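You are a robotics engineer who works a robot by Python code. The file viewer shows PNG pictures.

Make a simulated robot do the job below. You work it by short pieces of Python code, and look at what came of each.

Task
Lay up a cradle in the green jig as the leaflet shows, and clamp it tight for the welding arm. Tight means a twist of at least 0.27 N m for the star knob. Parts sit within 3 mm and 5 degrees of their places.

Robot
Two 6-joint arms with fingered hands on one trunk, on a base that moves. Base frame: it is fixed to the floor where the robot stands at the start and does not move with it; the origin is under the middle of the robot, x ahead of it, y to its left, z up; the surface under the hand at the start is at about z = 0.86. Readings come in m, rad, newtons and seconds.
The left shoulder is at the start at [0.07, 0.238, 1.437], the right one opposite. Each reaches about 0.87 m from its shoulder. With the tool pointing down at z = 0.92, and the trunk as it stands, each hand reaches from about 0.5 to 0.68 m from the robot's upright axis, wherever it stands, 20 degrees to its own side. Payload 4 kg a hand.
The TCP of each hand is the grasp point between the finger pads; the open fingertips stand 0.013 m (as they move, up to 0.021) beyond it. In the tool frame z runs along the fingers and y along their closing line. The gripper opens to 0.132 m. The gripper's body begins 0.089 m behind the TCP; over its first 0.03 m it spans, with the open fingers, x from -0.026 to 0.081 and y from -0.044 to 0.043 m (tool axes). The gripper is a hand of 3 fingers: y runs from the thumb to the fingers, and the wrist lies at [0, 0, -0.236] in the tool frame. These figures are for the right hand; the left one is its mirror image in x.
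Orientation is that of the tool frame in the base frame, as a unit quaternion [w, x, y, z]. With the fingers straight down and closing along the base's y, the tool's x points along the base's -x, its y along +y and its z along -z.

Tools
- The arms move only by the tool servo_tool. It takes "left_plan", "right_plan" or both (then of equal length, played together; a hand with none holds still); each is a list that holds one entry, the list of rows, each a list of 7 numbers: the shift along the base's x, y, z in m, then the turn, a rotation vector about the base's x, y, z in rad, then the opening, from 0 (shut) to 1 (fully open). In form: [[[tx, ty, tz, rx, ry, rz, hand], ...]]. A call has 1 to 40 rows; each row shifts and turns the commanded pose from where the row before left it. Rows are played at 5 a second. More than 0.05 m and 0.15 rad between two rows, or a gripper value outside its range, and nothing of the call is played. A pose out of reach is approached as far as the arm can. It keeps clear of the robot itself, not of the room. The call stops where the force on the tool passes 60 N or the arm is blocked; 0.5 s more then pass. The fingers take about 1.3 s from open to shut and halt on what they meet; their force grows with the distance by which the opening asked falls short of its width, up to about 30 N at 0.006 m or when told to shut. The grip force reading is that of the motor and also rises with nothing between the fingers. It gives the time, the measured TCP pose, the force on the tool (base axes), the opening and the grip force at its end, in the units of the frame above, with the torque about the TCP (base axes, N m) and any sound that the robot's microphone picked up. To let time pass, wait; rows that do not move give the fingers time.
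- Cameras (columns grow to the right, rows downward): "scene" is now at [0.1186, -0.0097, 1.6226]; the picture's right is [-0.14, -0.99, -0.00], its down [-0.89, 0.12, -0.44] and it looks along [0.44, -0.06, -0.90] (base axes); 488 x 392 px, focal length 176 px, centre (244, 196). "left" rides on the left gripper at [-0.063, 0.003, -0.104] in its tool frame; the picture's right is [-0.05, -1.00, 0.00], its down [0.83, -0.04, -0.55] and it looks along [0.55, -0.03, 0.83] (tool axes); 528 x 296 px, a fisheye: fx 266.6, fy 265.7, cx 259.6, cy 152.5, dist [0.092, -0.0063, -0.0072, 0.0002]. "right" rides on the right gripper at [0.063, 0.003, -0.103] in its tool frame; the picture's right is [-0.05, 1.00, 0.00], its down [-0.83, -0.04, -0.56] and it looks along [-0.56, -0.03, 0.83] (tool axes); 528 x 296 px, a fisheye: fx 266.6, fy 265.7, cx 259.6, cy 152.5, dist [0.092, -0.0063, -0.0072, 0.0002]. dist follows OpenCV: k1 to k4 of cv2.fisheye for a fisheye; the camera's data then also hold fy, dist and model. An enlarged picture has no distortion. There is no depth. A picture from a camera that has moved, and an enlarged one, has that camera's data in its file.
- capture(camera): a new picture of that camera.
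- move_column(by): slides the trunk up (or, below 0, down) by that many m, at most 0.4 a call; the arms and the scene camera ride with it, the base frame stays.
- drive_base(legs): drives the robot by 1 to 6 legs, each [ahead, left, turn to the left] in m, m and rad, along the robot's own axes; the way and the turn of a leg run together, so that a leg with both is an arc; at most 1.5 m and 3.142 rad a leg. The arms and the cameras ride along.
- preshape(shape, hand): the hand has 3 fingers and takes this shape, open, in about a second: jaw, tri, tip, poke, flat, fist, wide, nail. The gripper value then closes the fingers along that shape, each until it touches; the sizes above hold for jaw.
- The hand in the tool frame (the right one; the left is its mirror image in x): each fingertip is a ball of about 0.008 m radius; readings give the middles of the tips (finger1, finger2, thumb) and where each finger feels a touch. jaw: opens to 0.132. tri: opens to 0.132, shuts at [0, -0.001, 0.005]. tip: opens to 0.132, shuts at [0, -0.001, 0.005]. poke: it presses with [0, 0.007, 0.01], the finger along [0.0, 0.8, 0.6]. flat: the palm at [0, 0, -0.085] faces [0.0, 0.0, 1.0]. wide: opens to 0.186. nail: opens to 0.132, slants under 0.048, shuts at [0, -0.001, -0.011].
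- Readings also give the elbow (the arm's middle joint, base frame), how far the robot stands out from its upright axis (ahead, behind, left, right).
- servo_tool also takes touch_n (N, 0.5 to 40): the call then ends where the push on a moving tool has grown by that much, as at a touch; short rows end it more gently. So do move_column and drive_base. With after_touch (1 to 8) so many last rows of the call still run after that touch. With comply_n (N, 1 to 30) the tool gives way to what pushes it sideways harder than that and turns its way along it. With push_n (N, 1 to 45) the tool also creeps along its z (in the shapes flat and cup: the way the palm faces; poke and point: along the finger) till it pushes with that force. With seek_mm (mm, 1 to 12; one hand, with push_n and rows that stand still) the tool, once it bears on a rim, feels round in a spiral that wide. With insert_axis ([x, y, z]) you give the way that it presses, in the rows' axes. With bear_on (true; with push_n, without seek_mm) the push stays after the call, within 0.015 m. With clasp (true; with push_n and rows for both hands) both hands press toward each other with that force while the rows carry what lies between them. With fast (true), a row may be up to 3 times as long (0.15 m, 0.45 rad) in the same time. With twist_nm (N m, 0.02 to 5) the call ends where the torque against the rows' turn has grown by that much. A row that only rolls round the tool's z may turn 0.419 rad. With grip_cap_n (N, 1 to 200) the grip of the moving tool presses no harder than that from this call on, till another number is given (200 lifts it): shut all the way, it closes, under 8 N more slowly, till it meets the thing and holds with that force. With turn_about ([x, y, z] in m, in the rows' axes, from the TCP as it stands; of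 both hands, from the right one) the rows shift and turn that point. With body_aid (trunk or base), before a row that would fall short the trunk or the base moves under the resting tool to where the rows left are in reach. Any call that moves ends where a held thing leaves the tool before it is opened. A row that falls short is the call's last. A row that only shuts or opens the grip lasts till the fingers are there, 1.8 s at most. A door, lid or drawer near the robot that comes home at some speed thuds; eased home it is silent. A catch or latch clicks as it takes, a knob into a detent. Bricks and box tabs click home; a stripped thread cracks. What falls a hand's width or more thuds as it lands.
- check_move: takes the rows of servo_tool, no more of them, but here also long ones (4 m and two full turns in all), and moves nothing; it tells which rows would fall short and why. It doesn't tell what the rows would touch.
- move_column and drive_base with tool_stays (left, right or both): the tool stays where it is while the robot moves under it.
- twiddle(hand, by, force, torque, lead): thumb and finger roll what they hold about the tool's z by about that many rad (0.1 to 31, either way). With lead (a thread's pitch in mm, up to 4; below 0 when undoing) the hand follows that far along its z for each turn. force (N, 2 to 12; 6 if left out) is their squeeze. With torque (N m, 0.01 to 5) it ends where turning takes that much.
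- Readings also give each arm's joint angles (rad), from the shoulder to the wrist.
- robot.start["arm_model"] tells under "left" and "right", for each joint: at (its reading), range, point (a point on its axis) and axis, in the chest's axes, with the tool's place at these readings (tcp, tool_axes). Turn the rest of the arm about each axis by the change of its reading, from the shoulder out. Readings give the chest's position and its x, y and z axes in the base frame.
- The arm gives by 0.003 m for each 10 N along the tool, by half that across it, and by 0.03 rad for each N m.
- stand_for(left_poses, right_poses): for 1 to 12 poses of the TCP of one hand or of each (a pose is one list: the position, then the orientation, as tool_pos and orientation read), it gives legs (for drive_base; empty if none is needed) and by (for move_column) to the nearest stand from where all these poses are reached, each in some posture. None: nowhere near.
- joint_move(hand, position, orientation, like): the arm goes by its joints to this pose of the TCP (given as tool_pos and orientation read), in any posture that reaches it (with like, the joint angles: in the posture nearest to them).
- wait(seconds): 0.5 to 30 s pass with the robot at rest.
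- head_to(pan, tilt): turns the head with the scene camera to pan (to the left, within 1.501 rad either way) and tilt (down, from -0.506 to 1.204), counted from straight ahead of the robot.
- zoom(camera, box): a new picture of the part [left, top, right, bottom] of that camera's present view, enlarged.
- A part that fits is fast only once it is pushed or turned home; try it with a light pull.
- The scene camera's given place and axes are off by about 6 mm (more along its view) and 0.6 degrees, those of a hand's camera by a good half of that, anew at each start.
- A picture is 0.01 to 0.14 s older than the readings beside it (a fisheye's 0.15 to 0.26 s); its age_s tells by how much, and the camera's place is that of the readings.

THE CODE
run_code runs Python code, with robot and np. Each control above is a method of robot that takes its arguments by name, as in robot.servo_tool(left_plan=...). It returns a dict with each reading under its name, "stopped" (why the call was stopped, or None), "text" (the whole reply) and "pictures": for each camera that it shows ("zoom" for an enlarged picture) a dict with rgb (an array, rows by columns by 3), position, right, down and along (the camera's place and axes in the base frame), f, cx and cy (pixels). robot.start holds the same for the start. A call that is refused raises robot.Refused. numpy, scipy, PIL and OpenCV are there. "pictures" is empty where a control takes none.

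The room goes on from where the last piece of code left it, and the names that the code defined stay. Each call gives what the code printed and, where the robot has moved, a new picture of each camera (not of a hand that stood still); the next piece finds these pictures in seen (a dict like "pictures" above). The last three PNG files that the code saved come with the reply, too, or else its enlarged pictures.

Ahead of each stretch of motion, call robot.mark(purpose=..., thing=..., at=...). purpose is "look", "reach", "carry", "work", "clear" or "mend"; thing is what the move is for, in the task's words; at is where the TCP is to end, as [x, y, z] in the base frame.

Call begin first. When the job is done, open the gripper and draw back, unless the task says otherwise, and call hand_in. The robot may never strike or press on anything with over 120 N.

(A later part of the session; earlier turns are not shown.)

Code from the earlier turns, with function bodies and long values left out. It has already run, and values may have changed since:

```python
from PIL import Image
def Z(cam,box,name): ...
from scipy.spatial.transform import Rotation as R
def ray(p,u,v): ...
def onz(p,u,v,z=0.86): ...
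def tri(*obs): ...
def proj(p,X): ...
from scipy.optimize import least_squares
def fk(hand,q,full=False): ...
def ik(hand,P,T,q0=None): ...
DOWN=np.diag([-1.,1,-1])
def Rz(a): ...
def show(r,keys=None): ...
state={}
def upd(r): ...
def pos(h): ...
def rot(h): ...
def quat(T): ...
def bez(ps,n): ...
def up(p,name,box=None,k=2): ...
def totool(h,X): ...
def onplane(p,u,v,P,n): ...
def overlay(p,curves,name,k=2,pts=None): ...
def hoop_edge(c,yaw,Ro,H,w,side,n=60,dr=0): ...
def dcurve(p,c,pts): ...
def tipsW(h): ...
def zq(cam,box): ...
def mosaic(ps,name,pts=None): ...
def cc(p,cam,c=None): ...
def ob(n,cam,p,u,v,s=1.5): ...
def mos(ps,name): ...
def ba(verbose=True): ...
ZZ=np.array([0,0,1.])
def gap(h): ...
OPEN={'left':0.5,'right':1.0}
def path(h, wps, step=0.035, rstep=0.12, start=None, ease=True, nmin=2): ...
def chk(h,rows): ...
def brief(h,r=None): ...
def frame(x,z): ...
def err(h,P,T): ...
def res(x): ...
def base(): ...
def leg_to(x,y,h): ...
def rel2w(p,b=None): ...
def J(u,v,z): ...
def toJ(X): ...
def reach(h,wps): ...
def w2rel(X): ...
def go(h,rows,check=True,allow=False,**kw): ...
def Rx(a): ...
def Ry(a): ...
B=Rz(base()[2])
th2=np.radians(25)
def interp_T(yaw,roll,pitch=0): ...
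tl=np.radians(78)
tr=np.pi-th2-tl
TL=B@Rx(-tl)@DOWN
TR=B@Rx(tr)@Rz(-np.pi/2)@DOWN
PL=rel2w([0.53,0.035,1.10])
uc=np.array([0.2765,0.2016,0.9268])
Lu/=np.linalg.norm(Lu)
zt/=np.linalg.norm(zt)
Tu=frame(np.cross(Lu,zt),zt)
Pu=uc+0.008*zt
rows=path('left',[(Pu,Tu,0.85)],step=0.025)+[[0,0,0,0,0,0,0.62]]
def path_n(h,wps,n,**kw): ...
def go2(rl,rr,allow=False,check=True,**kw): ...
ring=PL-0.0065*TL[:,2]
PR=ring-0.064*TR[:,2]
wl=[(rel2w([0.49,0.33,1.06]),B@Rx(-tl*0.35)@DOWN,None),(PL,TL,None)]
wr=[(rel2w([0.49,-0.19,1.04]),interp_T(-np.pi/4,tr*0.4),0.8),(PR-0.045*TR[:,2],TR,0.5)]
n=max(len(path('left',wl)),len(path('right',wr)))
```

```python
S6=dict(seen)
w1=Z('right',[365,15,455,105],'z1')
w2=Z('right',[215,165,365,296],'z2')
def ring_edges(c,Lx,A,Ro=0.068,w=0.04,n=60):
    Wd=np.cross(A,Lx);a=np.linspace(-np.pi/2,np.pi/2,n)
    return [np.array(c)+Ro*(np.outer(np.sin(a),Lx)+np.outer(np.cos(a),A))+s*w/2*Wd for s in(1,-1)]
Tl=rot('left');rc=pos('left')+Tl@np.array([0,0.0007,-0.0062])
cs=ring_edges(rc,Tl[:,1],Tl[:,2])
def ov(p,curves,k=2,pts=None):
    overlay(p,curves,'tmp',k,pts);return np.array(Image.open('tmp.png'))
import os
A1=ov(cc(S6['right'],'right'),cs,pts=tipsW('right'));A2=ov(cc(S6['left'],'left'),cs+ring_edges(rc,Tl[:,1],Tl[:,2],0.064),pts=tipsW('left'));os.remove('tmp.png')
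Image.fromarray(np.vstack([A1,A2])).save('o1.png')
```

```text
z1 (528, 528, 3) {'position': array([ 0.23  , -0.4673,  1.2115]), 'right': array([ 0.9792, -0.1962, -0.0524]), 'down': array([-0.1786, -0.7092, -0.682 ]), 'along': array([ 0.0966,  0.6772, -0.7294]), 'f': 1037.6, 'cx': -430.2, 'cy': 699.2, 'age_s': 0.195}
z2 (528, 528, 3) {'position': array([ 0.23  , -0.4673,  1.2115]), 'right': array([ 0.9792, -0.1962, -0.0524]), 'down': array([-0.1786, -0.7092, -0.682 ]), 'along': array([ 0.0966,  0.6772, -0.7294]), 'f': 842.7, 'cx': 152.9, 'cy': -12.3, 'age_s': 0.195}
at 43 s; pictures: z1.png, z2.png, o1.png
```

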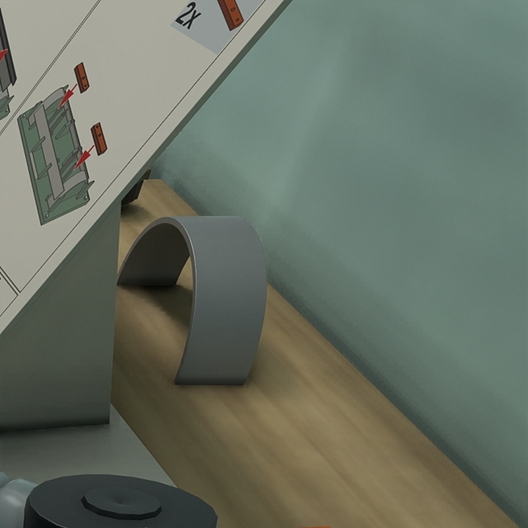

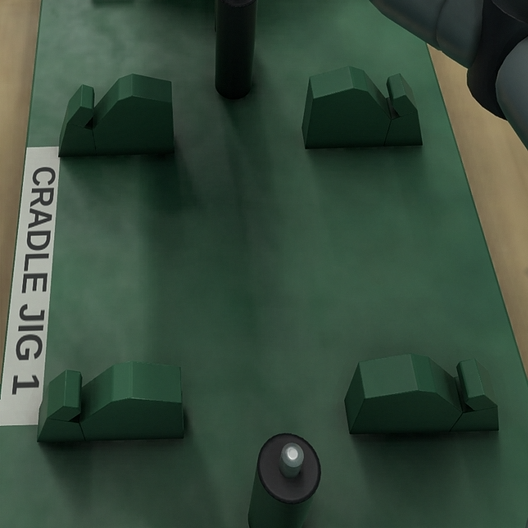

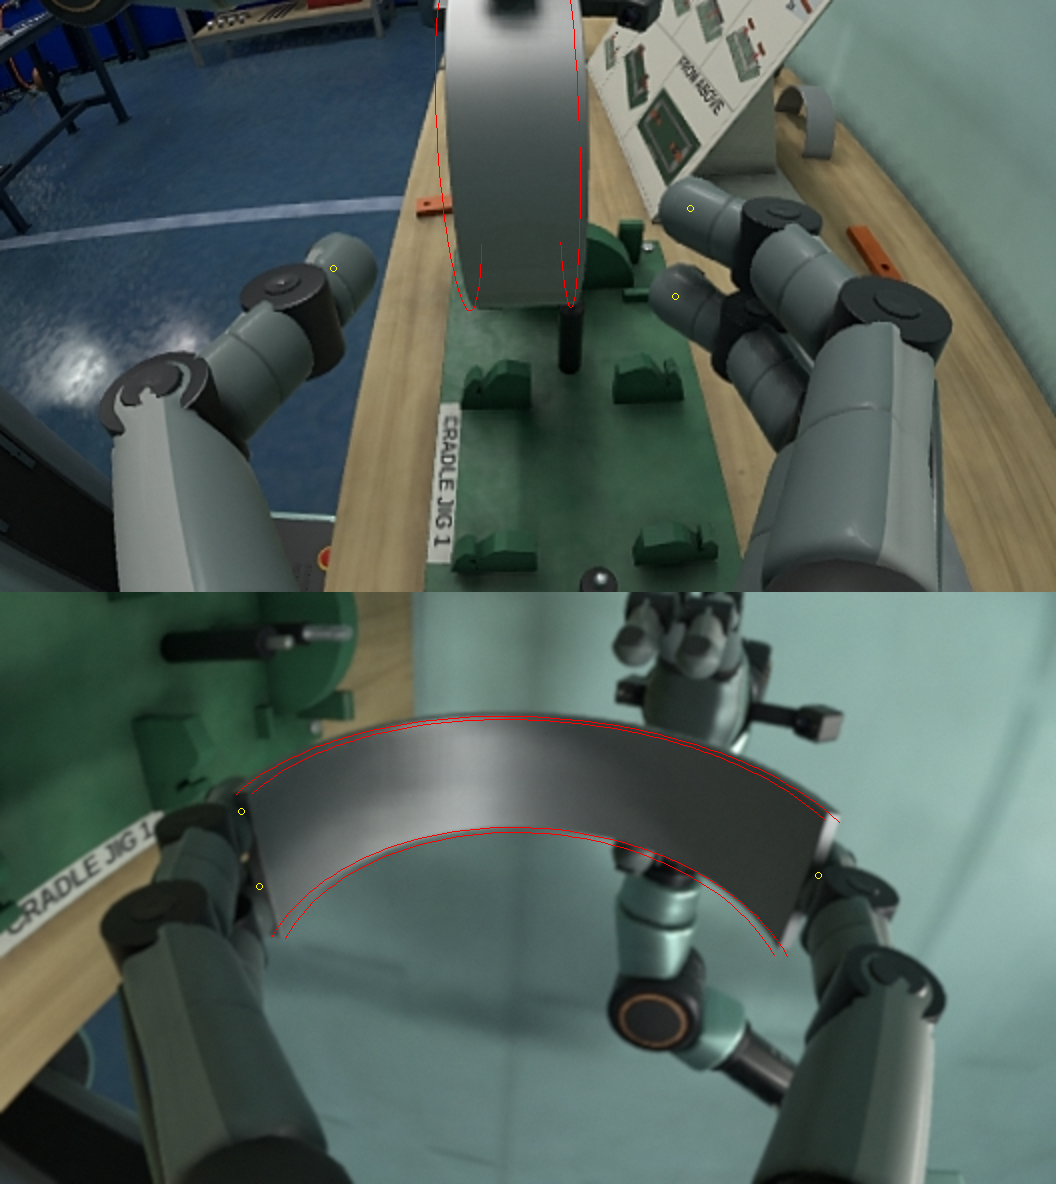

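```python
q1=zq('right',[225,168,275,218]);q2=zq('right',[300,164,350,214]);q3=zq('right',[380,25,430,85]);q4=zq('left',[55,50,125,120])
q5=zq('right',[222,250,272,296]);q6=zq('right',[312,248,362,296])
mos([q1,q2],'m1');mos([q3,q4],'m2');mos([q5,q6],'m3')
A=cc(w1,'right')
for uv in [(176,384),(245,384),(118,286),(176,286),(130,203)]: print(uv,onz(A,*uv),toJ(onz(A,*uv)))
```

```text
(176, 384) [0.6923 0.028  0.86  ] [0.334  0.4199 0.86  ]
(245, 384) [0.7311 0.0172 0.86  ] [0.3742 0.4166 0.86  ]
(118, 286) [0.7284 0.1537 0.86  ] [0.3458 0.5501 0.86  ]
(176, 286) [0.7654 0.1427 0.86  ] [0.3842 0.5463 0.86  ]
(130, 203) [0.8117 0.2771 0.86  ] [0.4044 0.687  0.86  ]
at 43 s; pictures: m1.png, m2.png, m3.png
```

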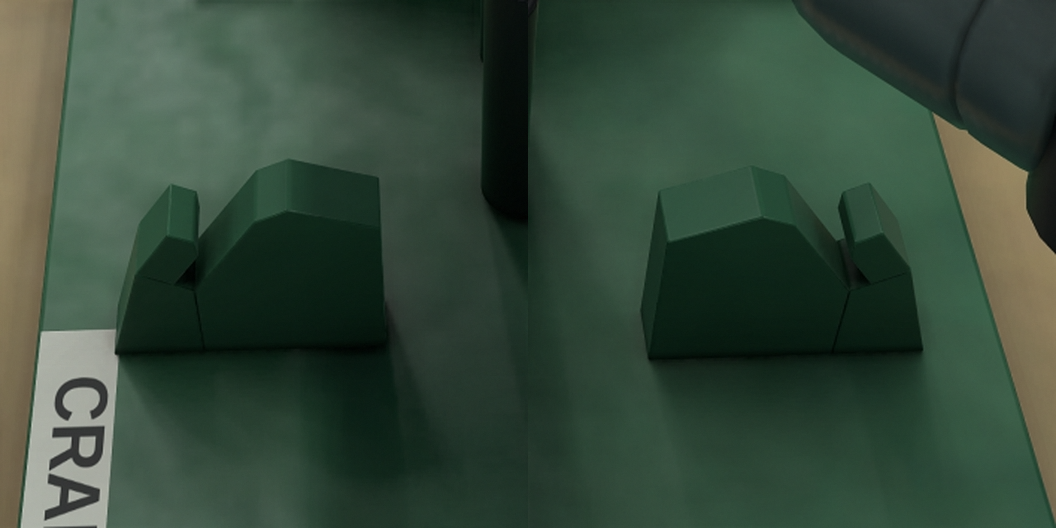

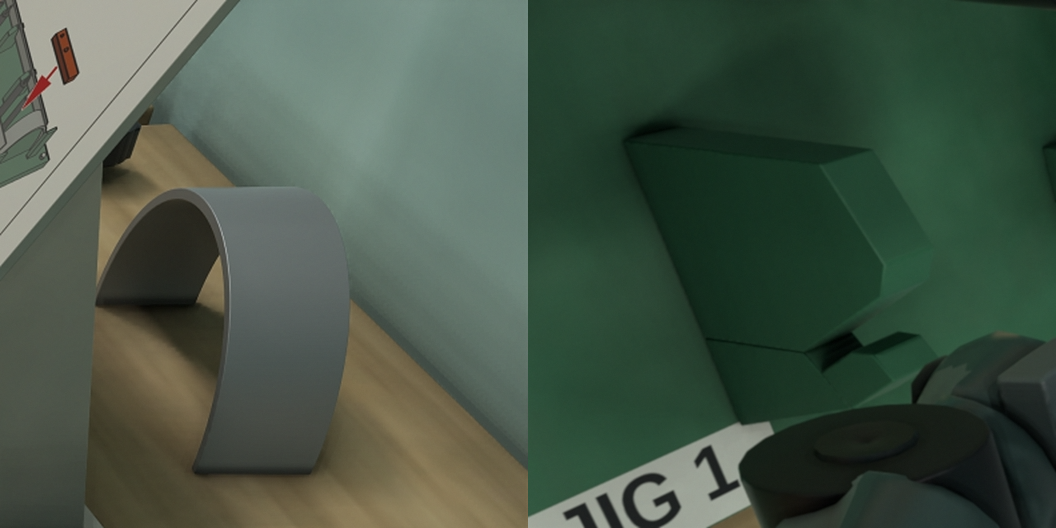

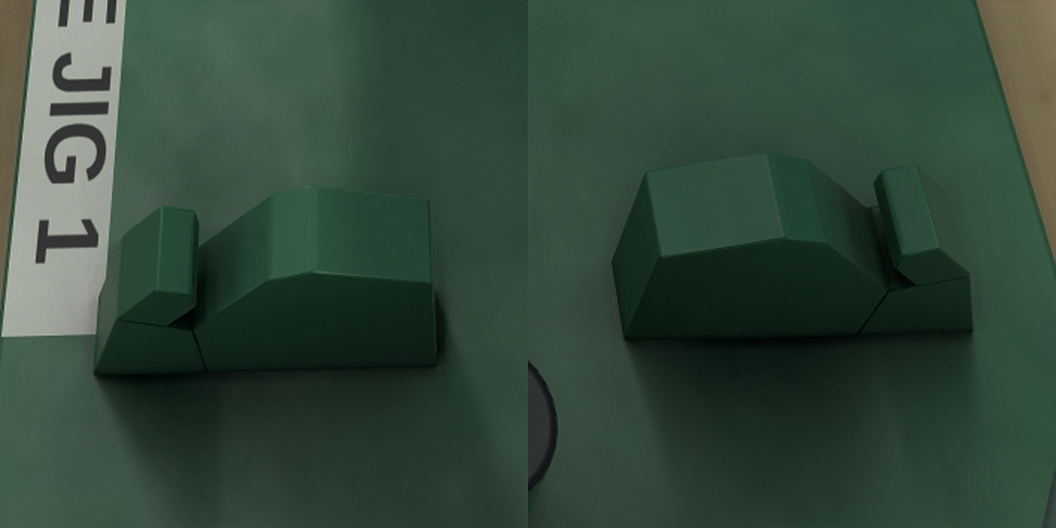

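```python
rc=pos('left')+Tl@np.array([-0.0015,0.0007,-0.0065])
TR=frame(-Tl[:,1],-(np.cos(th2)*Tl[:,2]-np.sin(th2)*Tl[:,1]));PR=rc-0.0645*TR[:,2]
print(R.from_matrix(TR@rot('right').T).as_rotvec())
r=go('right',path('right',[(PR,TR,0.43)],step=0.02));err('right',PR,TR)
p_=robot.capture(camera='right')['pictures']['right']
overlay(cc(p_,'right'),ring_edges(rc,Tl[:,1],Tl[:,2]),'o1',pts=tipsW('right'))
hs=Z('scene',[215,160,265,200],'z1')
```

```text
[ 0.0045 -0.0025 -0.0014]
t 43.8 stopped None pos [ 0.2502 -0.3398  1.1152] gap 0.0567 grip 0.1 F [0.4, -1.1, -0.5] M [-0.01, 0.0, 0.03] q [0.349, 0.04, 0.0, 1.251, 1.388, -1.588, 0.026]
   left_touch [[-0.0122, 0.0704, -0.0059], [0.0109, 0.0692, -0.0069], [0.0006, -0.0671, -0.0061]]
err [-0.0007  0.001  -0.0004] [0.0054 0.0018 0.0033]
z1 (392, 488, 3) {'position': array([-0.143 , -0.248 ,  1.6703]), 'right': array([-0.2781, -0.9606,  0.0004]), 'down': array([-0.8345,  0.2414, -0.4953]), 'along': array([ 0.4757, -0.1381, -0.8687]), 'f': 1722.2, 'cx': 283.0, 'cy': 352.2, 'age_s': 0.032}
at 44 s; pictures: scene, right, o1.png, z1.png
```

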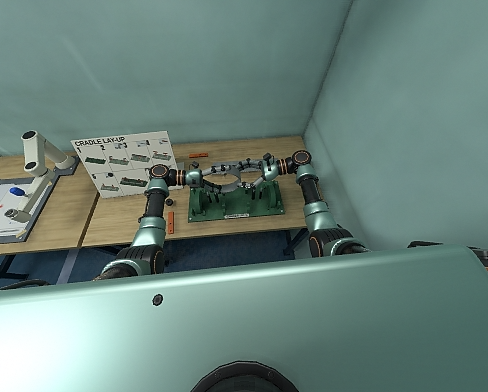

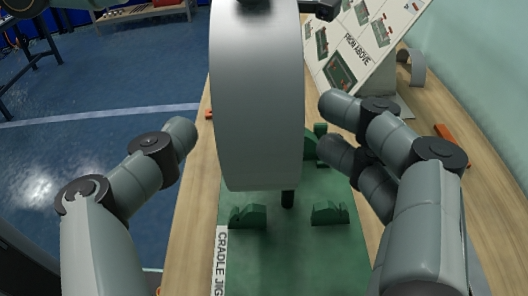

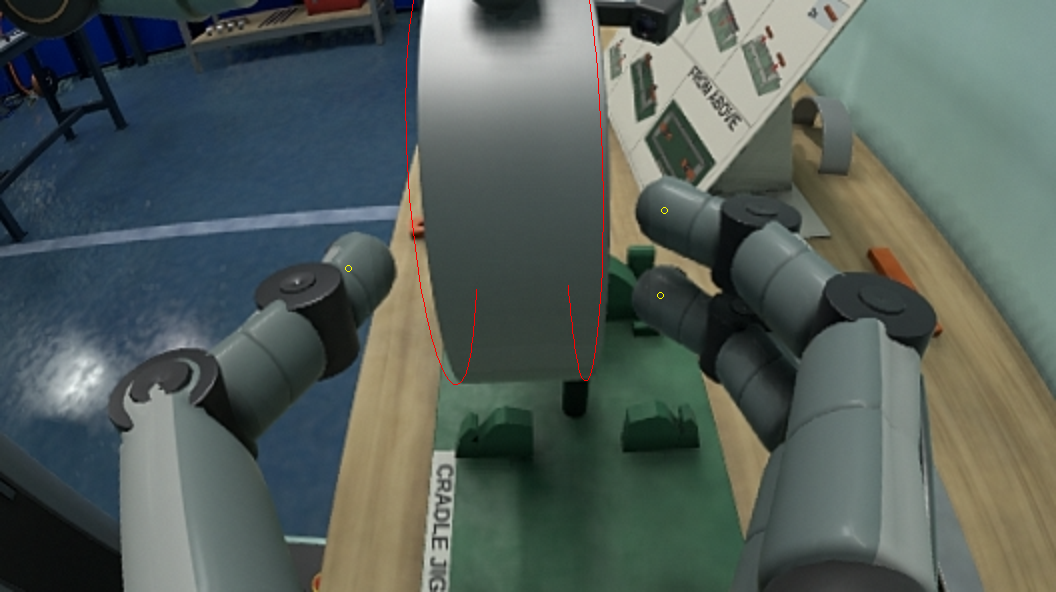

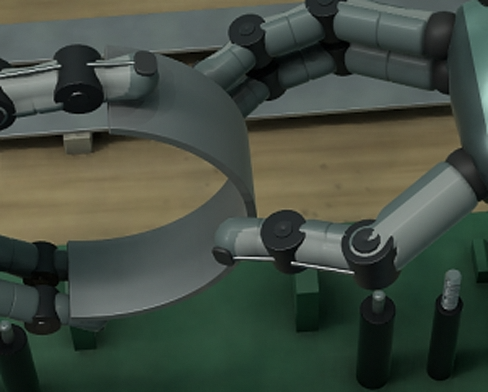

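```python
r=go('right',[[0,0,0,0,0,0,0.2]],check=False);brief('left');print(state['right_fingertips'])
```

```text
t 45.1 stopped None pos [ 0.2502 -0.333   1.1152] gap 0.0244 grip 15.8 F [0.4, 16.3, -0.4] M [-0.03, -0.01, 0.06] q [0.347, 0.028, 0.0, 1.248, 1.379, -1.587, 0.024]
   left_mean force [-0.28, -5.02, -1.62]
   left_touch [[-0.0125, 0.0676, -0.0053], [0.0108, 0.0689, -0.0062], [-0.0004, -0.0675, -0.0034]]
   right_mean force [0.53, 5.36, 0.05]
   right_touch [[0.0112, 0.0246, -0.0121], [-0.013, 0.0233, -0.0113], [0.0004, -0.0163, -0.0138]]
t 45.1 stopped None pos [ 0.2589 -0.2904  1.1032] gap 0.1271 grip 29.9 F [-1.2, -15.8, -0.1] M [0.17, 0.02, 0.06] q [0.361, 0.038, 0.0, 1.182, 1.401, -1.583, 1.536]
[[0.0118, 0.0132, 0.0021], [-0.0122, 0.0133, 0.0022], [-0.0002, -0.0132, 0.0004]]
at 45 s; pictures: scene, right, left
```

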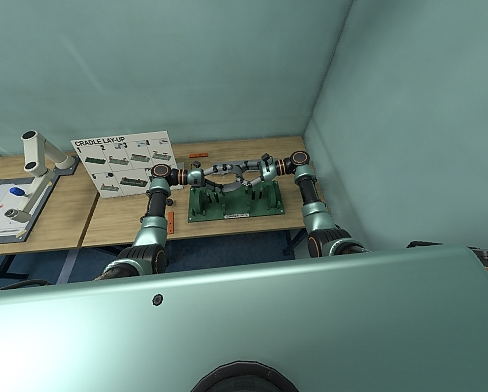

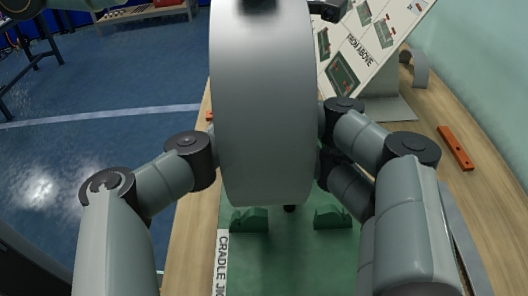

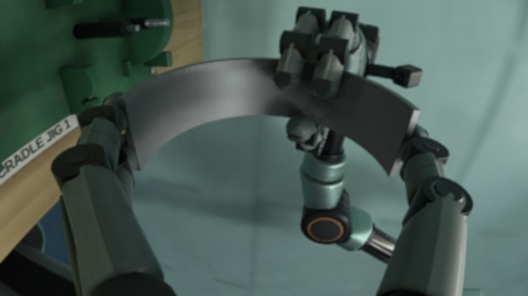

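```python
d=-0.0045*TR[:,2]
r=go('right',[[0,0,0,0,0,0,0.42],list(d)+[0,0,0,0.42],[0,0,0,0,0,0,0.42]],check=False);brief('left')
Tl=rot('left')
p_=robot.capture(camera='right')['pictures']['right'];pl=robot.capture(camera='left')['pictures']['left']
tz=np.array(r['left_touch'])[:,2];zc=(tz[:2].mean()+tz[2])/2
rc=pos('left')+Tl@np.array([-0.0015,0.0007,zc]);print('ring in right tool',totool('right',rc))
cs=ring_edges(rc,Tl[:,1],Tl[:,2])
A1=ov(cc(p_,'right'),cs,pts=tipsW('right'));A2=ov(cc(pl,'left'),cs+ring_edges(rc,Tl[:,1],Tl[:,2],0.064),pts=tipsW('right'));os.remove('tmp.png')
Image.fromarray(np.vstack([A1,A2])).save('o1.png')
```

```text
t 48.2 stopped None pos [ 0.2487 -0.3461  1.1174] gap 0.0558 grip 0.0 F [-0.5, -0.8, 0.1] M [-0.04, 0.03, 0.0] q [0.349, 0.054, 0.0, 1.253, 1.405, -1.59, 0.026]
   left_touch [[-0.0123, 0.0696, -0.0073], [0.0115, 0.0683, -0.0066], [-0.0005, -0.0673, -0.0047]]
t 48.2 stopped None pos [ 0.2607 -0.2837  1.101 ] gap 0.1267 grip 30.5 F [0.3, 0.4, -2.4] M [0.08, -0.01, -0.03] q [0.36, 0.052, 0.0, 1.18, 1.41, -1.588, 1.534]
ring in right tool [-0.0004  0.0016  0.0712]
at 48 s; pictures: scene, right, left, o1.png
```

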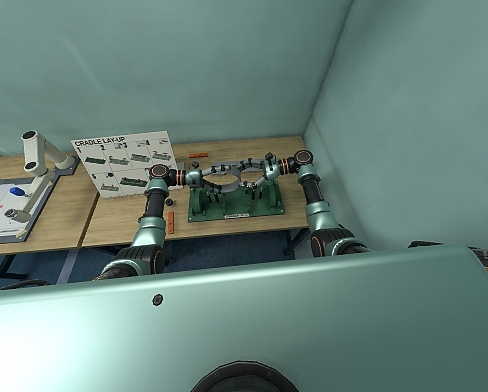

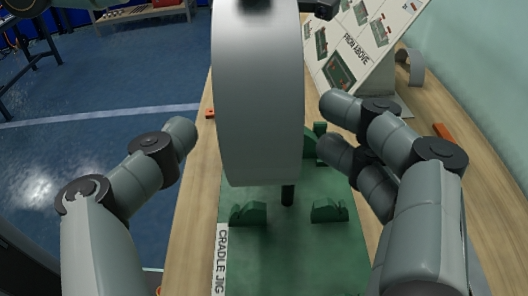

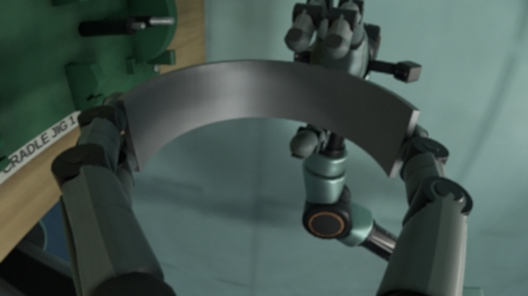

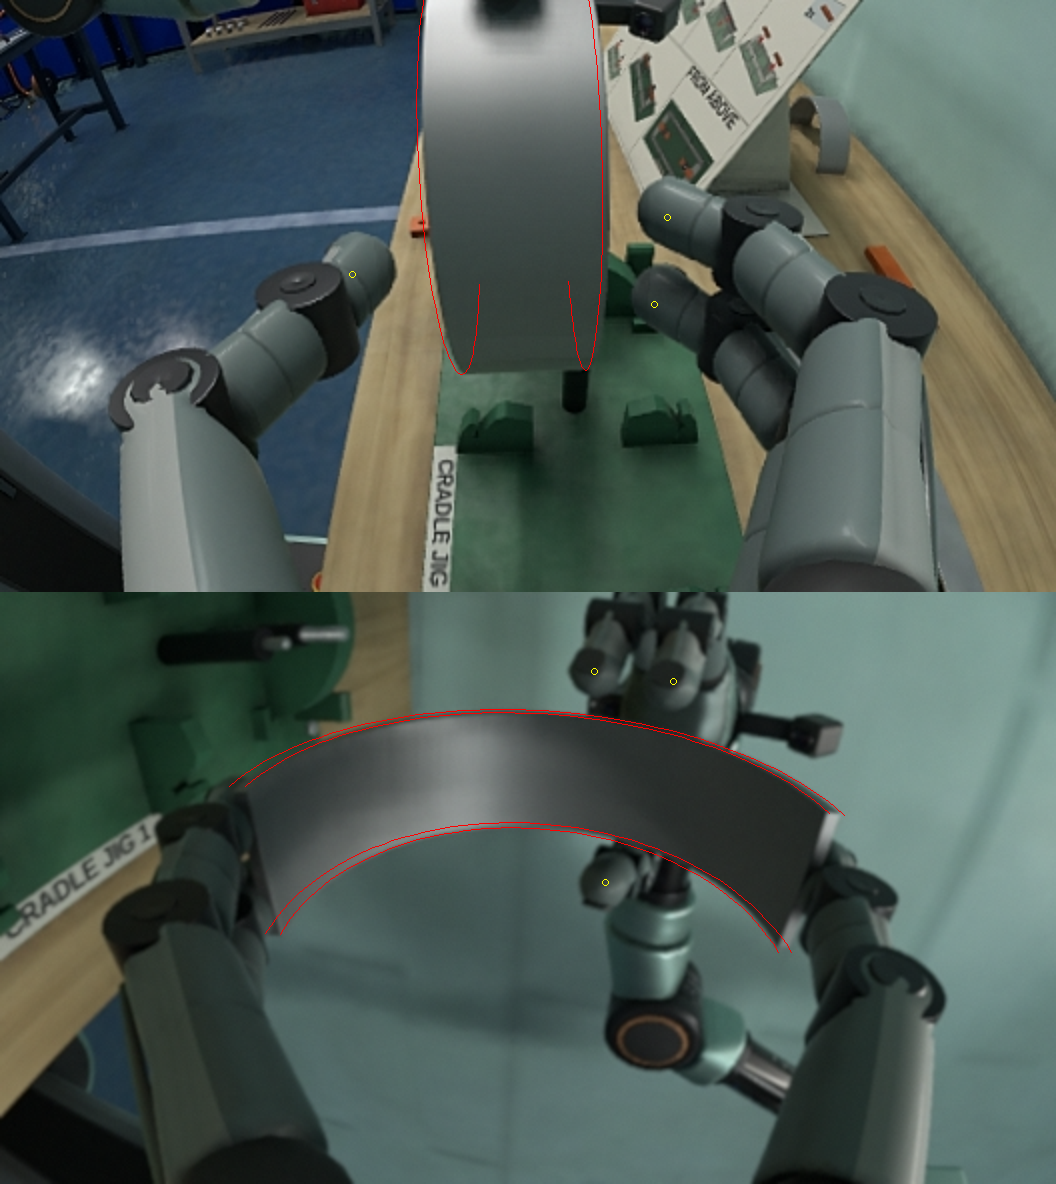

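```python
d=0.002*TR[:,2]+0.0012*TR[:,1]
r=go('right',[list(d)+[0,0,0,0.38],[0,0,0,0,0,0,0.15]],check=False,grip_cap_n=10);brief('left');print(state['right_fingertips'])
```

```text
t 49.4 stopped None pos [ 0.2521 -0.3436  1.1162] gap 0.0374 grip 9.5 F [-0.3, 1.7, -0.6] M [0.0, -0.03, -0.04] q [0.353, 0.047, 0.0, 1.246, 1.398, -1.588, 0.024]
   left_touch [[-0.011, 0.069, -0.0077], [0.0114, 0.0687, -0.0066], [0.0006, -0.0669, -0.0049]]
   right_touch [[0.0127, 0.0201, 0.0056], [-0.0115, 0.0203, 0.0047], [-0.0005, -0.0196, 0.0027]]
t 49.4 stopped None pos [ 0.2608 -0.2851  1.1007] gap 0.1264 grip 29.9 F [-0.6, -1.2, -1.5] M [0.08, -0.04, 0.05] q [0.36, 0.052, 0.0, 1.182, 1.41, -1.587, 1.534]
[[0.0123, 0.0263, 0.0046], [-0.0122, 0.0257, 0.0047], [0.0005, -0.0265, 0.004]]
at 49 s; pictures: scene, right
```

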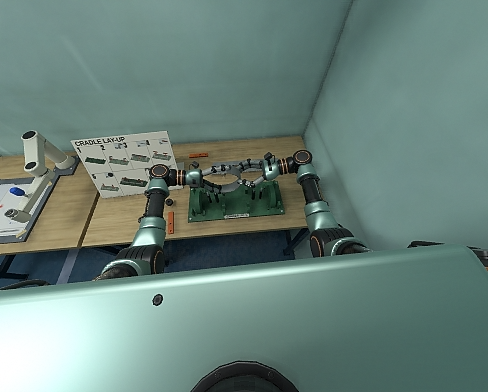

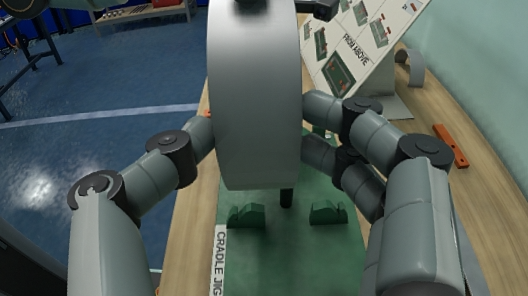

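```python
r=go('right',[[0,0,0,0,0,0,0.15]]*2,check=False,grip_cap_n=22)
tz=np.array(r['right_touch'])[:,2]
assert tz.min()>-0.001
Tl=rot('left');tzl=np.array(r['left_touch'])[:,2]
rc=pos('left')+Tl@np.array([-0.001,0.0007,-0.006])
Hc_t=totool('right',rc);Hc_t[1]=0.0003;HA_t=rot('right').T@Tl[:,2];print(Hc_t,HA_t)
r=go('left',[[0,0,0,0,0,0,0.82],list(-0.012*Tl[:,2])+[0,0,0,0.82],list(-0.025*Tl[:,2])+[0,0,0,0.82]],check=False);brief('right')
```

```text
t 50.0 stopped None pos [ 0.2524 -0.3437  1.116 ] gap 0.0364 grip 22.1 F [-0.6, 2.1, -0.1] M [0.01, 0.0, -0.02] q [0.353, 0.047, 0.0, 1.244, 1.398, -1.587, 0.023]
   left_mean force [-0.16, -1.93, -2.6]
   left_touch [[-0.0115, 0.0684, -0.0069], [0.0104, 0.0695, -0.0072], [-0.0003, -0.0671, -0.0049]]
   right_mean force [0.26, 1.56, -0.03]
   right_touch [[0.0114, 0.0201, 0.0039], [-0.0121, 0.0204, 0.0039], [0.0007, -0.0198, 0.0013]]
[-0.0006  0.0003  0.0664] [-0.4143 -0.0013 -0.9101]
t 51.4 stopped stopped in row 1 (right hand): the held thing left the tool; the commanded pose is now the measured one pos [ 0.26   -0.2843  1.1008] gap 0.156 grip 0.1 F [0.0, -0.6, -0.2] M [0.04, -0.01, -0.01] q [0.36, 0.054, 0.0, 1.18, 1.412, -1.588, 1.536]
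   heard thud, thud
   stopped in row 1 (right hand) the held thing left the tool; the commanded pose is now the measured one
Traceback (most recent call last):
  File "code52", line 8, in <module>
    r=go('left',[[0,0,0,0,0,0,0.82],list(-0.012*Tl[:,2])+[0,0,0,0.82],list(-0.025*Tl[:,2])+[0,0,0,0.82]],check=False);brief('right')
  File "code39", line 5, in go
    if r['stopped'] and not allow: raise Exception('stopped')
                                   ^^^^^^^^^^^^^^^^^^^^^^^^^^
Exception: stopped
at 52 s; pictures: scene, right, left
```

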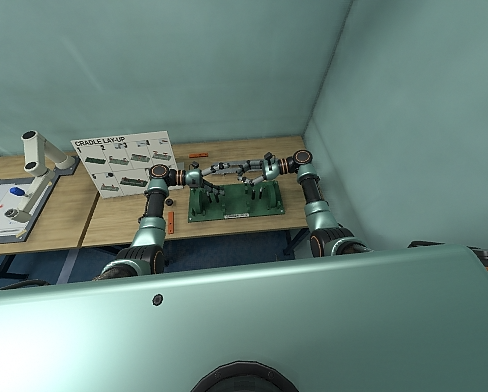

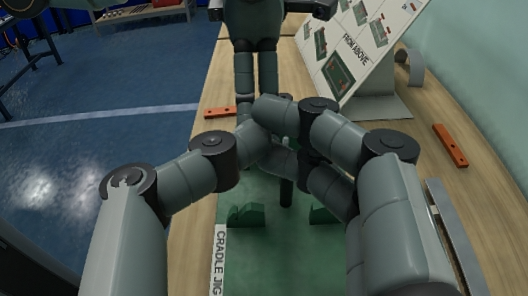

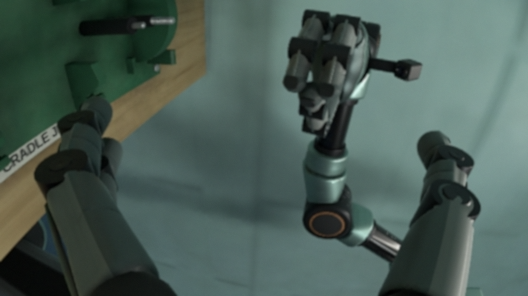

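```python
r=upd(robot.wait(seconds=1.5));print(r.get('heard'));brief('right',r)
z=Z('scene',[165,145,305,270],'z1')
z=Z('right',[0,60,260,296],'z2')
z=Z('left',[0,0,220,296],'z3')
```

```text
None
t 54.0 stopped None pos [ 0.25   -0.3436  1.1151] gap 0.0201 grip 0.1 F [1.0, -0.3, -0.8] M [0.0, 0.02, 0.05] q [0.354, 0.049, 0.0, 1.243, 1.4, -1.588, 0.023]
   left_mean force [0.07, -0.07, 0.18]
   right_mean force [0.22, 0.03, -0.02]
z1 (392, 488, 3) {'position': array([-0.1436, -0.248 ,  1.6704]), 'right': array([-0.2781, -0.9606,  0.0003]), 'down': array([-0.8343,  0.2414, -0.4956]), 'along': array([ 0.476 , -0.138 , -0.8685]), 'f': 553.3, 'cx': 272.2, 'cy': 159.9, 'age_s': 0.019}
z2 (528, 528, 3) {'position': array([ 0.2394, -0.4304,  1.2013]), 'right': array([ 0.9792, -0.1964, -0.0513]), 'down': array([-0.1769, -0.7019, -0.6901]), 'along': array([ 0.0995,  0.6847, -0.7219]), 'f': 362.9, 'cx': 527.1, 'cy': 205.2, 'age_s': 0.216}
z3 (528, 528, 3) {'position': array([ 0.3402, -0.197 ,  1.1197]), 'right': array([ 0.0149, -0.2136,  0.9768]), 'down': array([-0.718 ,  0.6776,  0.1591]), 'along': array([-0.6959, -0.7037, -0.1433]), 'f': 314.8, 'cx': 520.0, 'cy': 274.0, 'age_s': 0.22}
at 54 s; pictures: scene, right, z1.png, z2.png, z3.png
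```

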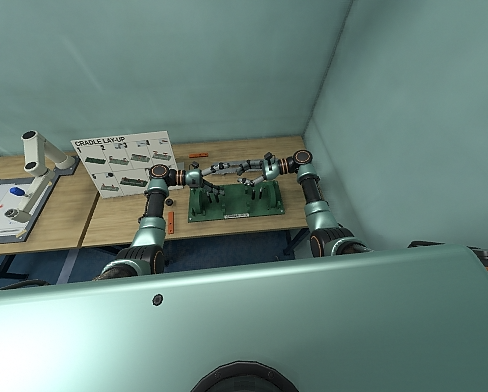

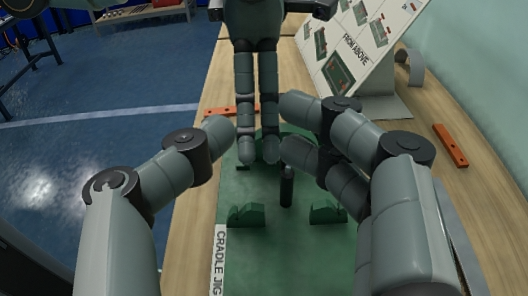

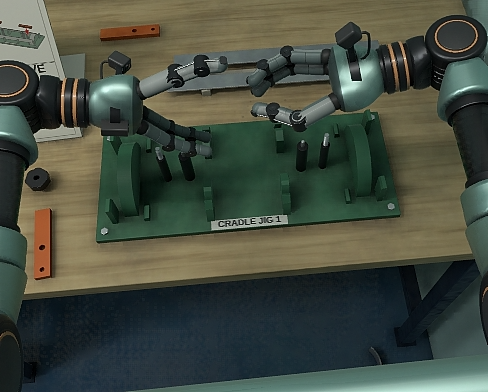

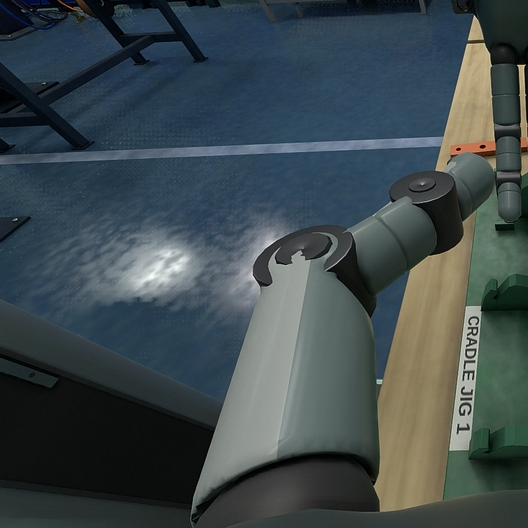

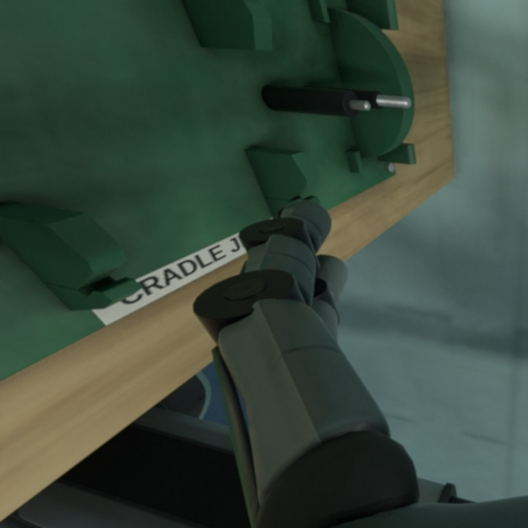

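```python
f1=Z('scene',[255,235,305,270],'z1')
OPEN['right']=0.15;OPEN['left']=0.82
sp=robot.capture(camera='scene')['pictures']['scene']
X=onz(cc(sp,'scene'),273,256,0.02);print(X,w2rel(X))
for uv in [(240,235),(150,243),(300,228)]: print('edge',w2rel(onz(cc(sp,'scene'),*uv,0.86)))
f2=Z('right',[70,90,250,250],'z2');print(state['right_fingertips'])
f3=Z('scene',[215,145,285,195],'z3')
```

```text
z1 (392, 488, 3) {'position': array([-0.1436, -0.248 ,  1.6704]), 'right': array([-0.2781, -0.9606,  0.0003]), 'down': array([-0.8343,  0.2414, -0.4956]), 'along': array([ 0.476 , -0.138 , -0.8685]), 'f': 1722.2, 'cx': -107.4, 'cy': -355.4, 'age_s': 0.019}
[ 0.0949 -0.5812  0.02  ] [ 0.4209 -0.2894  0.02  ]
edge [ 0.3755 -0.0068  0.86  ]
edge [0.3765 0.411  0.86  ]
edge [ 0.383  -0.2973  0.86  ]
z2 (528, 528, 3) {'position': array([ 0.2394, -0.4304,  1.2013]), 'right': array([ 0.9792, -0.1964, -0.0513]), 'down': array([-0.1769, -0.7019, -0.6901]), 'along': array([ 0.0995,  0.6847, -0.7219]), 'f': 649.9, 'cx': 551.1, 'cy': 210.6, 'age_s': 0.216}
[[0.0123, 0.017, 0.005], [-0.0125, 0.0173, 0.0049], [-0.0002, -0.0198, 0.004]]
z3 (392, 488, 3) {'position': array([-0.1436, -0.248 ,  1.6704]), 'right': array([-0.2781, -0.9606,  0.0003]), 'down': array([-0.8343,  0.2414, -0.4956]), 'along': array([ 0.476 , -0.138 , -0.8685]), 'f': 1230.1, 'cx': 202.2, 'cy': 377.3, 'age_s': 0.019}
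at 54 s; pictures: z1.png, z2.png, z3.png
```

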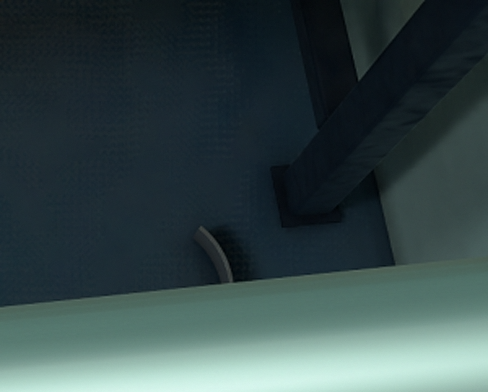

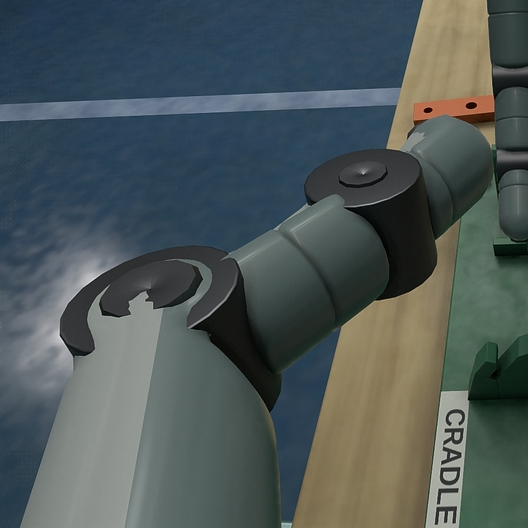

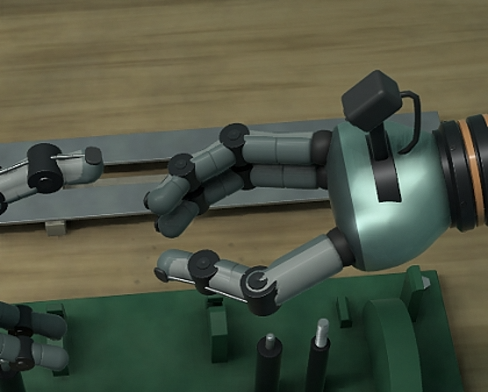

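```python
def camtool(p,h,P=None,T=None):
    # camera dict expressed in the tool frame (nominal mount + correction)
    P=pos(h) if P is None else P;T=rot(h) if T is None else T
    q=cc(p,h);q=dict(q);q['position']=T.T@(q['position']-P)
    for k in('right','down','along'):q[k]=T.T@q[k]
    return q
ct=camtool(f2,'right');print(ct['position'])
ex=np.array([1.,0,0])
for n,uv,x in [('tip',(452,160),0),('k2',(363,174),0.0105),('k1',(148,288),0.013)]: print(n,onplane(ct,*uv,np.array([x,0,0]),ex))
# scene view of the right thumb (x~0 plane) 
cs_=cc(f3,'scene')
for n,uv,x in [('tip',(170,263),0.0),('k2',(204,264),0.0105),('k1',(257,281),0.013),('base',(340,247),0),('ftip',(160,198),0.012),('fk2',(180,162),0.0225),('fk1',(233,132),0.025),('fbase',(322,147),0.012)]:
    print(n,totool('right',onplane(cs_,*uv,pos('right')+x*rot('right')[:,0],rot('right')[:,0])))
# other openings from full pictures
full=robot.capture(camera='right')['pictures']['right'];cf=camtool(full,'right')
for g,pts in {0.132:[(110,135),(91,149),(71,193)],0.066:[(170,133),(142,143),(79,189)],0.037:[(203,130),(168,141),(96,185)],0.020:[(218,129),(183,139),(110,181)]}.items():
    o=[onplane(cf,*uv,np.array([x,0,0]),ex)[1:] for uv,x in zip(pts,(0,0.0105,0.013))]
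    print(g,o,np.degrees(np.arctan2(o[0][0]-o[1][0],o[0][1]-o[1][1])),np.degrees(np.arctan2(o[1][0]-o[2][0],o[1][1]-o[2][1])))
```

```text
[ 0.063   0.0068 -0.105 ]
tip [ 0.     -0.0162  0.0088]
k2 [ 0.0105 -0.0264 -0.0138]
k1 [ 0.013  -0.045  -0.0442]
tip [-0.     -0.0151  0.0054]
k2 [ 0.0105 -0.0279 -0.0152]
k1 [ 0.013  -0.0474 -0.0428]
base [ 0.     -0.0276 -0.0884]
ftip [0.012  0.0216 0.0053]
fk2 [ 0.0225  0.0351 -0.01  ]
fk1 [ 0.025   0.0459 -0.042 ]
fbase [ 0.012   0.0327 -0.0887]
0.132 [array([-0.0781,  0.0115]), array([-0.0677, -0.0193]), array([-0.0567, -0.0501])] -18.637632119696693 -19.61222213389566
0.066 [array([-0.042,  0.01 ]), array([-0.0441, -0.0164]), array([-0.0546, -0.0481])] 4.438661091583772 18.421069018567113
0.037 [array([-0.0249,  0.0115]), array([-0.0327, -0.0158]), array([-0.0488, -0.046 ])] 16.05916999708158 28.015896426230572
0.02 [array([-0.0172,  0.0119]), array([-0.0266, -0.0147]), array([-0.0444, -0.044 ])] 19.48567872446552 31.226393604957437
at 54 s; pictures: none, as the robot has not moved
```

```python
robot.mark(purpose="mend",thing="first hoop on the floor",at=list(rel2w([0.37,-0.30,0.025])))
B=Rz(base()[2])
wl=[(rel2w([0.49,0.20,1.05]),B@Rx(-np.radians(38))@DOWN,0.7),(rel2w([0.43,0.30,1.02]),B@DOWN,0.6)]
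wr=[(rel2w([0.49,-0.19,1.06]),B@Rx(np.radians(38))@Rz(-np.radians(135))@DOWN,0.2),(rel2w([0.43,-0.29,1.02]),B@Rz(-np.radians(179))@DOWN,0.3)]
n=max(len(path('left',wl,rstep=0.14)),len(path('right',wr,rstep=0.14)));print(n)
r=go2(path_n('left',wl,n,rstep=0.14),path_n('right',wr,n,rstep=0.14),grip_cap_n=200)
r=upd(robot.drive_base(legs=[[-0.18,0,0]]));brief('right',r);print(base())
f1=Z('scene',[250,215,300,255],'z1')
```

```text
16
t 57.7 stopped None pos [ 0.2133 -0.0036  1.0198] gap 0.1108 grip 0.1 F [-0.7, -0.3, 0.0] M [-0.02, -0.02, -0.02] q [0.075, 0.248, 0.0, 1.868, 0.271, -1.934, 1.646]
t 57.7 stopped None pos [ 0.1034 -0.5828  1.0213] gap 0.0382 grip 0.1 F [0.7, -0.7, 0.5] M [0.0, -0.01, -0.01] q [0.066, 0.218, 0.0, 1.887, 0.237, -1.939, 1.632]
t 59.8 stopped None pos [-0.0779 -0.5492  1.0217] gap 0.0382 grip 0.1 F [0.3, -1.1, -0.1] M [0.03, -0.04, -0.02] q [0.068, 0.216, 0.0, 1.887, 0.236, -1.943, 1.628]
[-0.4441 -0.1889 -0.185 ]
z1 (392, 488, 3) {'position': array([-0.3268, -0.2141,  1.6708]), 'right': array([-0.278 , -0.9606,  0.    ]), 'down': array([-0.833 ,  0.2411, -0.498 ]), 'along': array([ 0.4784, -0.1384, -0.8672]), 'f': 1722.2, 'cx': -58.6, 'cy': -184.6, 'age_s': 0.046}
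at 60 s; pictures: scene, right, left, z1.png
```

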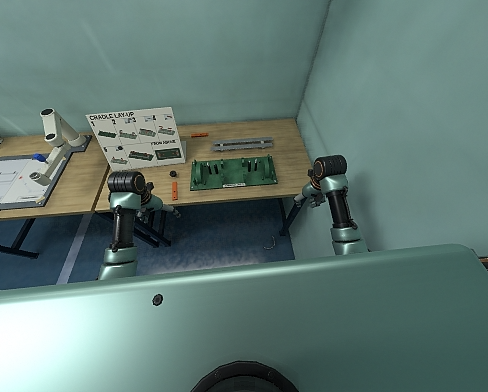

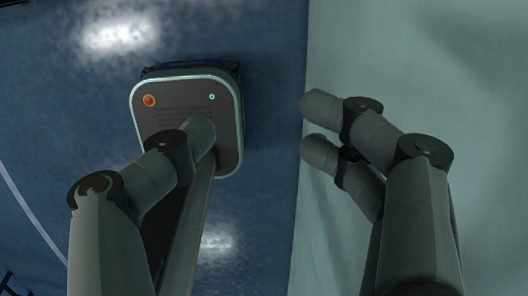

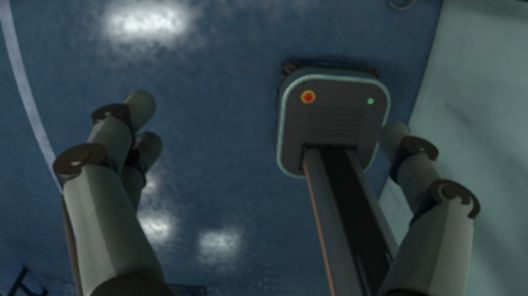

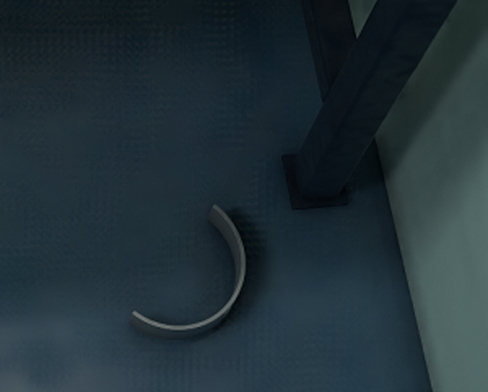

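```python
B=Rz(base()[2])
A=cc(f1,'scene')
ea=onz(A,215,206,0.04);eb=onz(A,133,312,0.04);print(w2rel(ea),w2rel(eb),np.linalg.norm(ea-eb))
fc=(ea+eb)/2;fL=(ea-eb)/np.linalg.norm(ea-eb);fA=np.cross(fL,ZZ)
print('centre',w2rel(fc),'apex dir',B.T@fA,np.degrees(np.arctan2(*(B.T@fA)[[1,0]])),[np.linalg.norm(onz(A,*uv,0.04)-fc) for uv in [(243,265),(232,302),(180,328)]])
print('leg',w2rel(onz(A,292,208,0)),w2rel(onz(A,347,205,0)),'wall',w2rel(onz(A,405,270,0)),w2rel(onz(A,430,390,0)))
sp=cc(seen['scene'],'scene')
for uv in [(200,204),(100,211),(290,195)]: print('edge',w2rel(onz(sp,*uv,0.86)))
print(state['stands out'])
Pf=fc+0.066*fA;Pf[2]=0.027;Tf=frame(np.cross(fA,-ZZ),-ZZ);print(w2rel(Pf),B.T@Tf)
for cz in (0.70,0.65,0.6):
    for dz in (0,0.12):
        q,e=ik('right',w2rel(Pf)+[0,0,dz-cz],B.T@Tf,state['right_joint angles']);print(cz,dz,q,e)
```

```text
[ 0.5977 -0.3066  0.04  ] [ 0.5045 -0.2123  0.04  ] 0.13260458679415277
centre [ 0.5511 -0.2594  0.04  ] apex dir [-0.7109 -0.7033  0.    ] -135.30551909126018 [np.float64(0.06496129394097122), np.float64(0.06597091790832055), np.float64(0.06571807096981466)]
leg [ 0.6004 -0.3897  0.    ] [ 0.5982 -0.4446  0.    ] wall [ 0.5291 -0.487   0.    ] [ 0.4156 -0.4846  0.    ]
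edge [0.5581 0.1896 0.86  ]
edge [0.5667 0.6976 0.86  ]
edge [ 0.5665 -0.2884  0.86  ]
[0.515, 0.26, 0.377, 0.363]
[ 0.5042 -0.3059  0.027 ] [[ 0.7033 -0.7109  0.    ]
 [-0.7109 -0.7033  0.    ]
 [ 0.      0.     -1.    ]]
0.7 0 [ 0.4666  0.1163  0.      0.6348  0.1164 -1.1095  2.2568] 8.541147048001207e-10
0.7 0.12 [ 0.2991  0.1575  0.      1.2831  0.1508 -1.5882  2.317 ] 5.228962752703254e-10
0.65 0 [ 0.3525  0.1326  0.      0.9837  0.128  -1.3436  2.2862] 9.912793959042003e-11
0.65 0.12 [ 0.2994  0.1766  0.      1.4387  0.1716 -1.7427  2.3381] 1.3913511240650058e-09
0.6 0 [ 0.307   0.1501  0.      1.2094  0.1435 -1.5228  2.3086] 1.718823658767301e-09
0.6 0.12 [ 0.3241  0.1961  0.      1.5617  0.196  -1.8886  2.3598] 6.582760570500081e-09
at 60 s; pictures: none, as the robot has not moved
```

```python
def col(by,h='right',**kw):
    r=upd(robot.move_column(by=by,**kw));brief(h,r)
    if r['stopped']: raise Exception('stopped')
    return r
def drive(legs,h='right',**kw):
    r=upd(robot.drive_base(legs=legs,**kw));brief(h,r);print('base',base())
    if r['stopped']: raise Exception('stopped')
    return r
robot.mark(purpose="mend",thing="first hoop on the floor",at=list(Pf))
col(-0.4);col(-0.4)
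r=go('right',path('right',[(Pf+[0,0,0.06],Tf,0.3)]));err('right',Pf+[0,0,0.06],Tf)
pr=robot.capture(camera='right')['pictures']['right']
fc0=fc.copy();fc0[2]=0.02
overlay(cc(pr,'right'),ring_edges(fc0,fL,fA)+ring_edges(fc0,fL,fA,0.064),'o1',pts=tipsW('right'))
```

```text
t 65.1 stopped None pos [-0.0749 -0.5493  0.6233] gap 0.0382 grip 0.1 F [0.3, 0.2, 0.0] M [0.02, 0.01, 0.04] q [0.072, 0.216, 0.0, 1.888, 0.237, -1.948, 1.63]
t 70.6 stopped None pos [-0.0761 -0.55    0.2218] gap 0.0382 grip 0.0 F [-0.6, 0.5, -0.2] M [0.01, 0.01, -0.02] q [0.068, 0.215, 0.0, 1.88, 0.232, -1.937, 1.627]
t 73.2 stopped None pos [-0.0025 -0.581   0.0855] gap 0.0382 grip 0.0 F [0.3, 0.7, 1.0] M [-0.01, -0.01, 0.01] q [0.311, 0.148, 0.0, 1.14, 0.141, -1.454, 2.3]
err [ 0.0023  0.0013 -0.0015] [-0.0008  0.0027 -0.0008]
at 73 s; pictures: scene, right, left, o1.png
```

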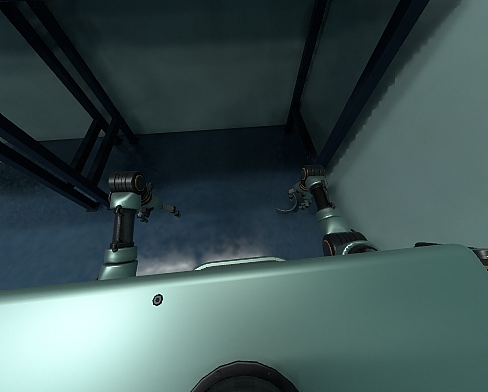

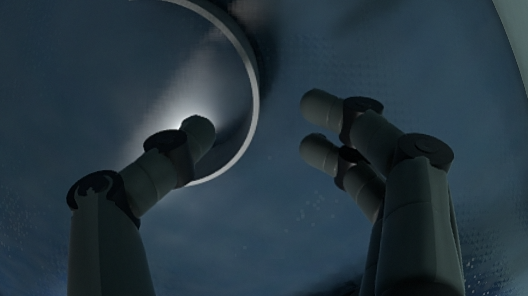

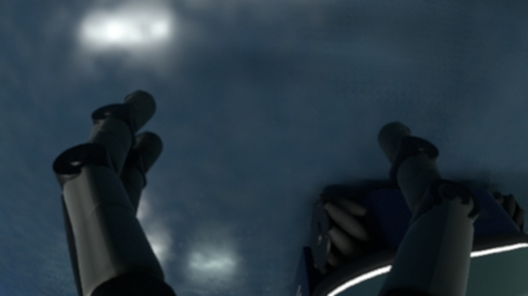

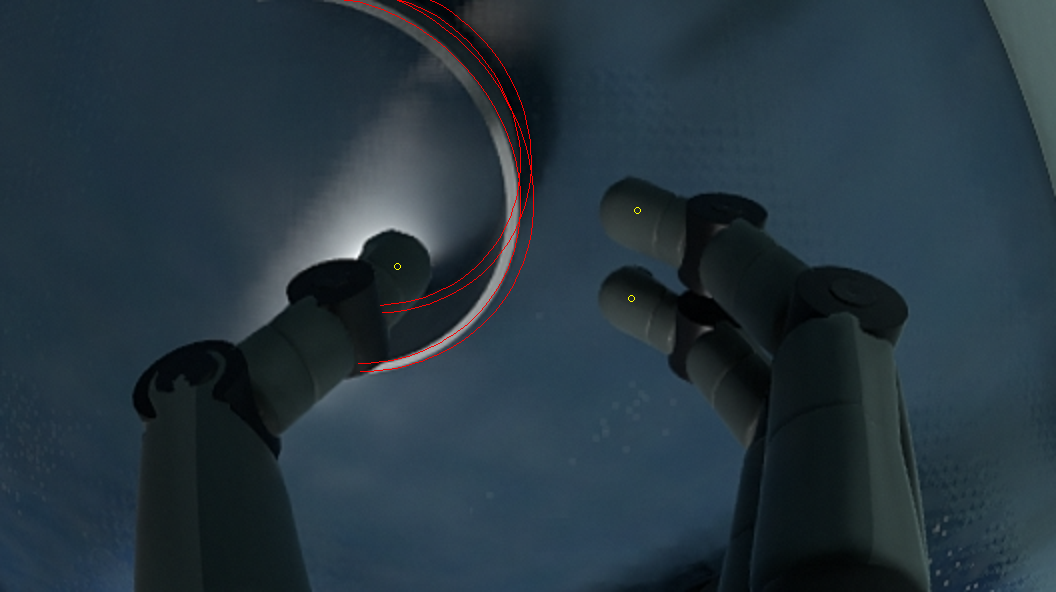

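```python
A=cc(pr,'right')
pts=np.array([onz(A,u/2,v/2,0.04) for u,v in [(375,368),(440,347),(490,290),(511,200),(497,125),(450,55),(380,8)]])
s=least_squares(lambda c:np.linalg.norm(pts[:,:2]-c,axis=1)-0.066,fc[:2]);print(s.x,fc,s.fun)
fc[:2]=s.x
Pf=fc+0.066*fA;Pf[2]=0.0255
r=go('right',path('right',[(Pf,Tf,0.2)],step=0.025)+[[0,0,0,0,0,0,0.0]]);err('right',Pf,Tf);print(state['right_fingertips'])
```

```text
[ 0.0529 -0.5426] [ 0.0499 -0.5453  0.04  ] [ 0.0005  0.0011 -0.0008 -0.001   0.0003  0.0007  0.0005]
t 75.9 stopped None pos [-0.0042 -0.5795  0.0257] gap 0.0001 grip 29.9 F [-0.9, 0.4, 0.9] M [0.0, 0.01, -0.03] q [0.393, 0.127, 0.0, 0.824, 0.124, -1.22, 2.271]
   right_touch [[0.0103, 0.0009, 0.0052], [-0.0101, 0.0016, 0.0044], [0.0001, -0.002, 0.0038]]
err [-0.0024  0.0001  0.0002] [-0.0008  0.0027  0.0019]
[[0.0117, 0.0076, 0.0053], [-0.0121, 0.0083, 0.0051], [-0.0003, -0.0091, 0.0042]]
at 76 s; pictures: scene, right
```

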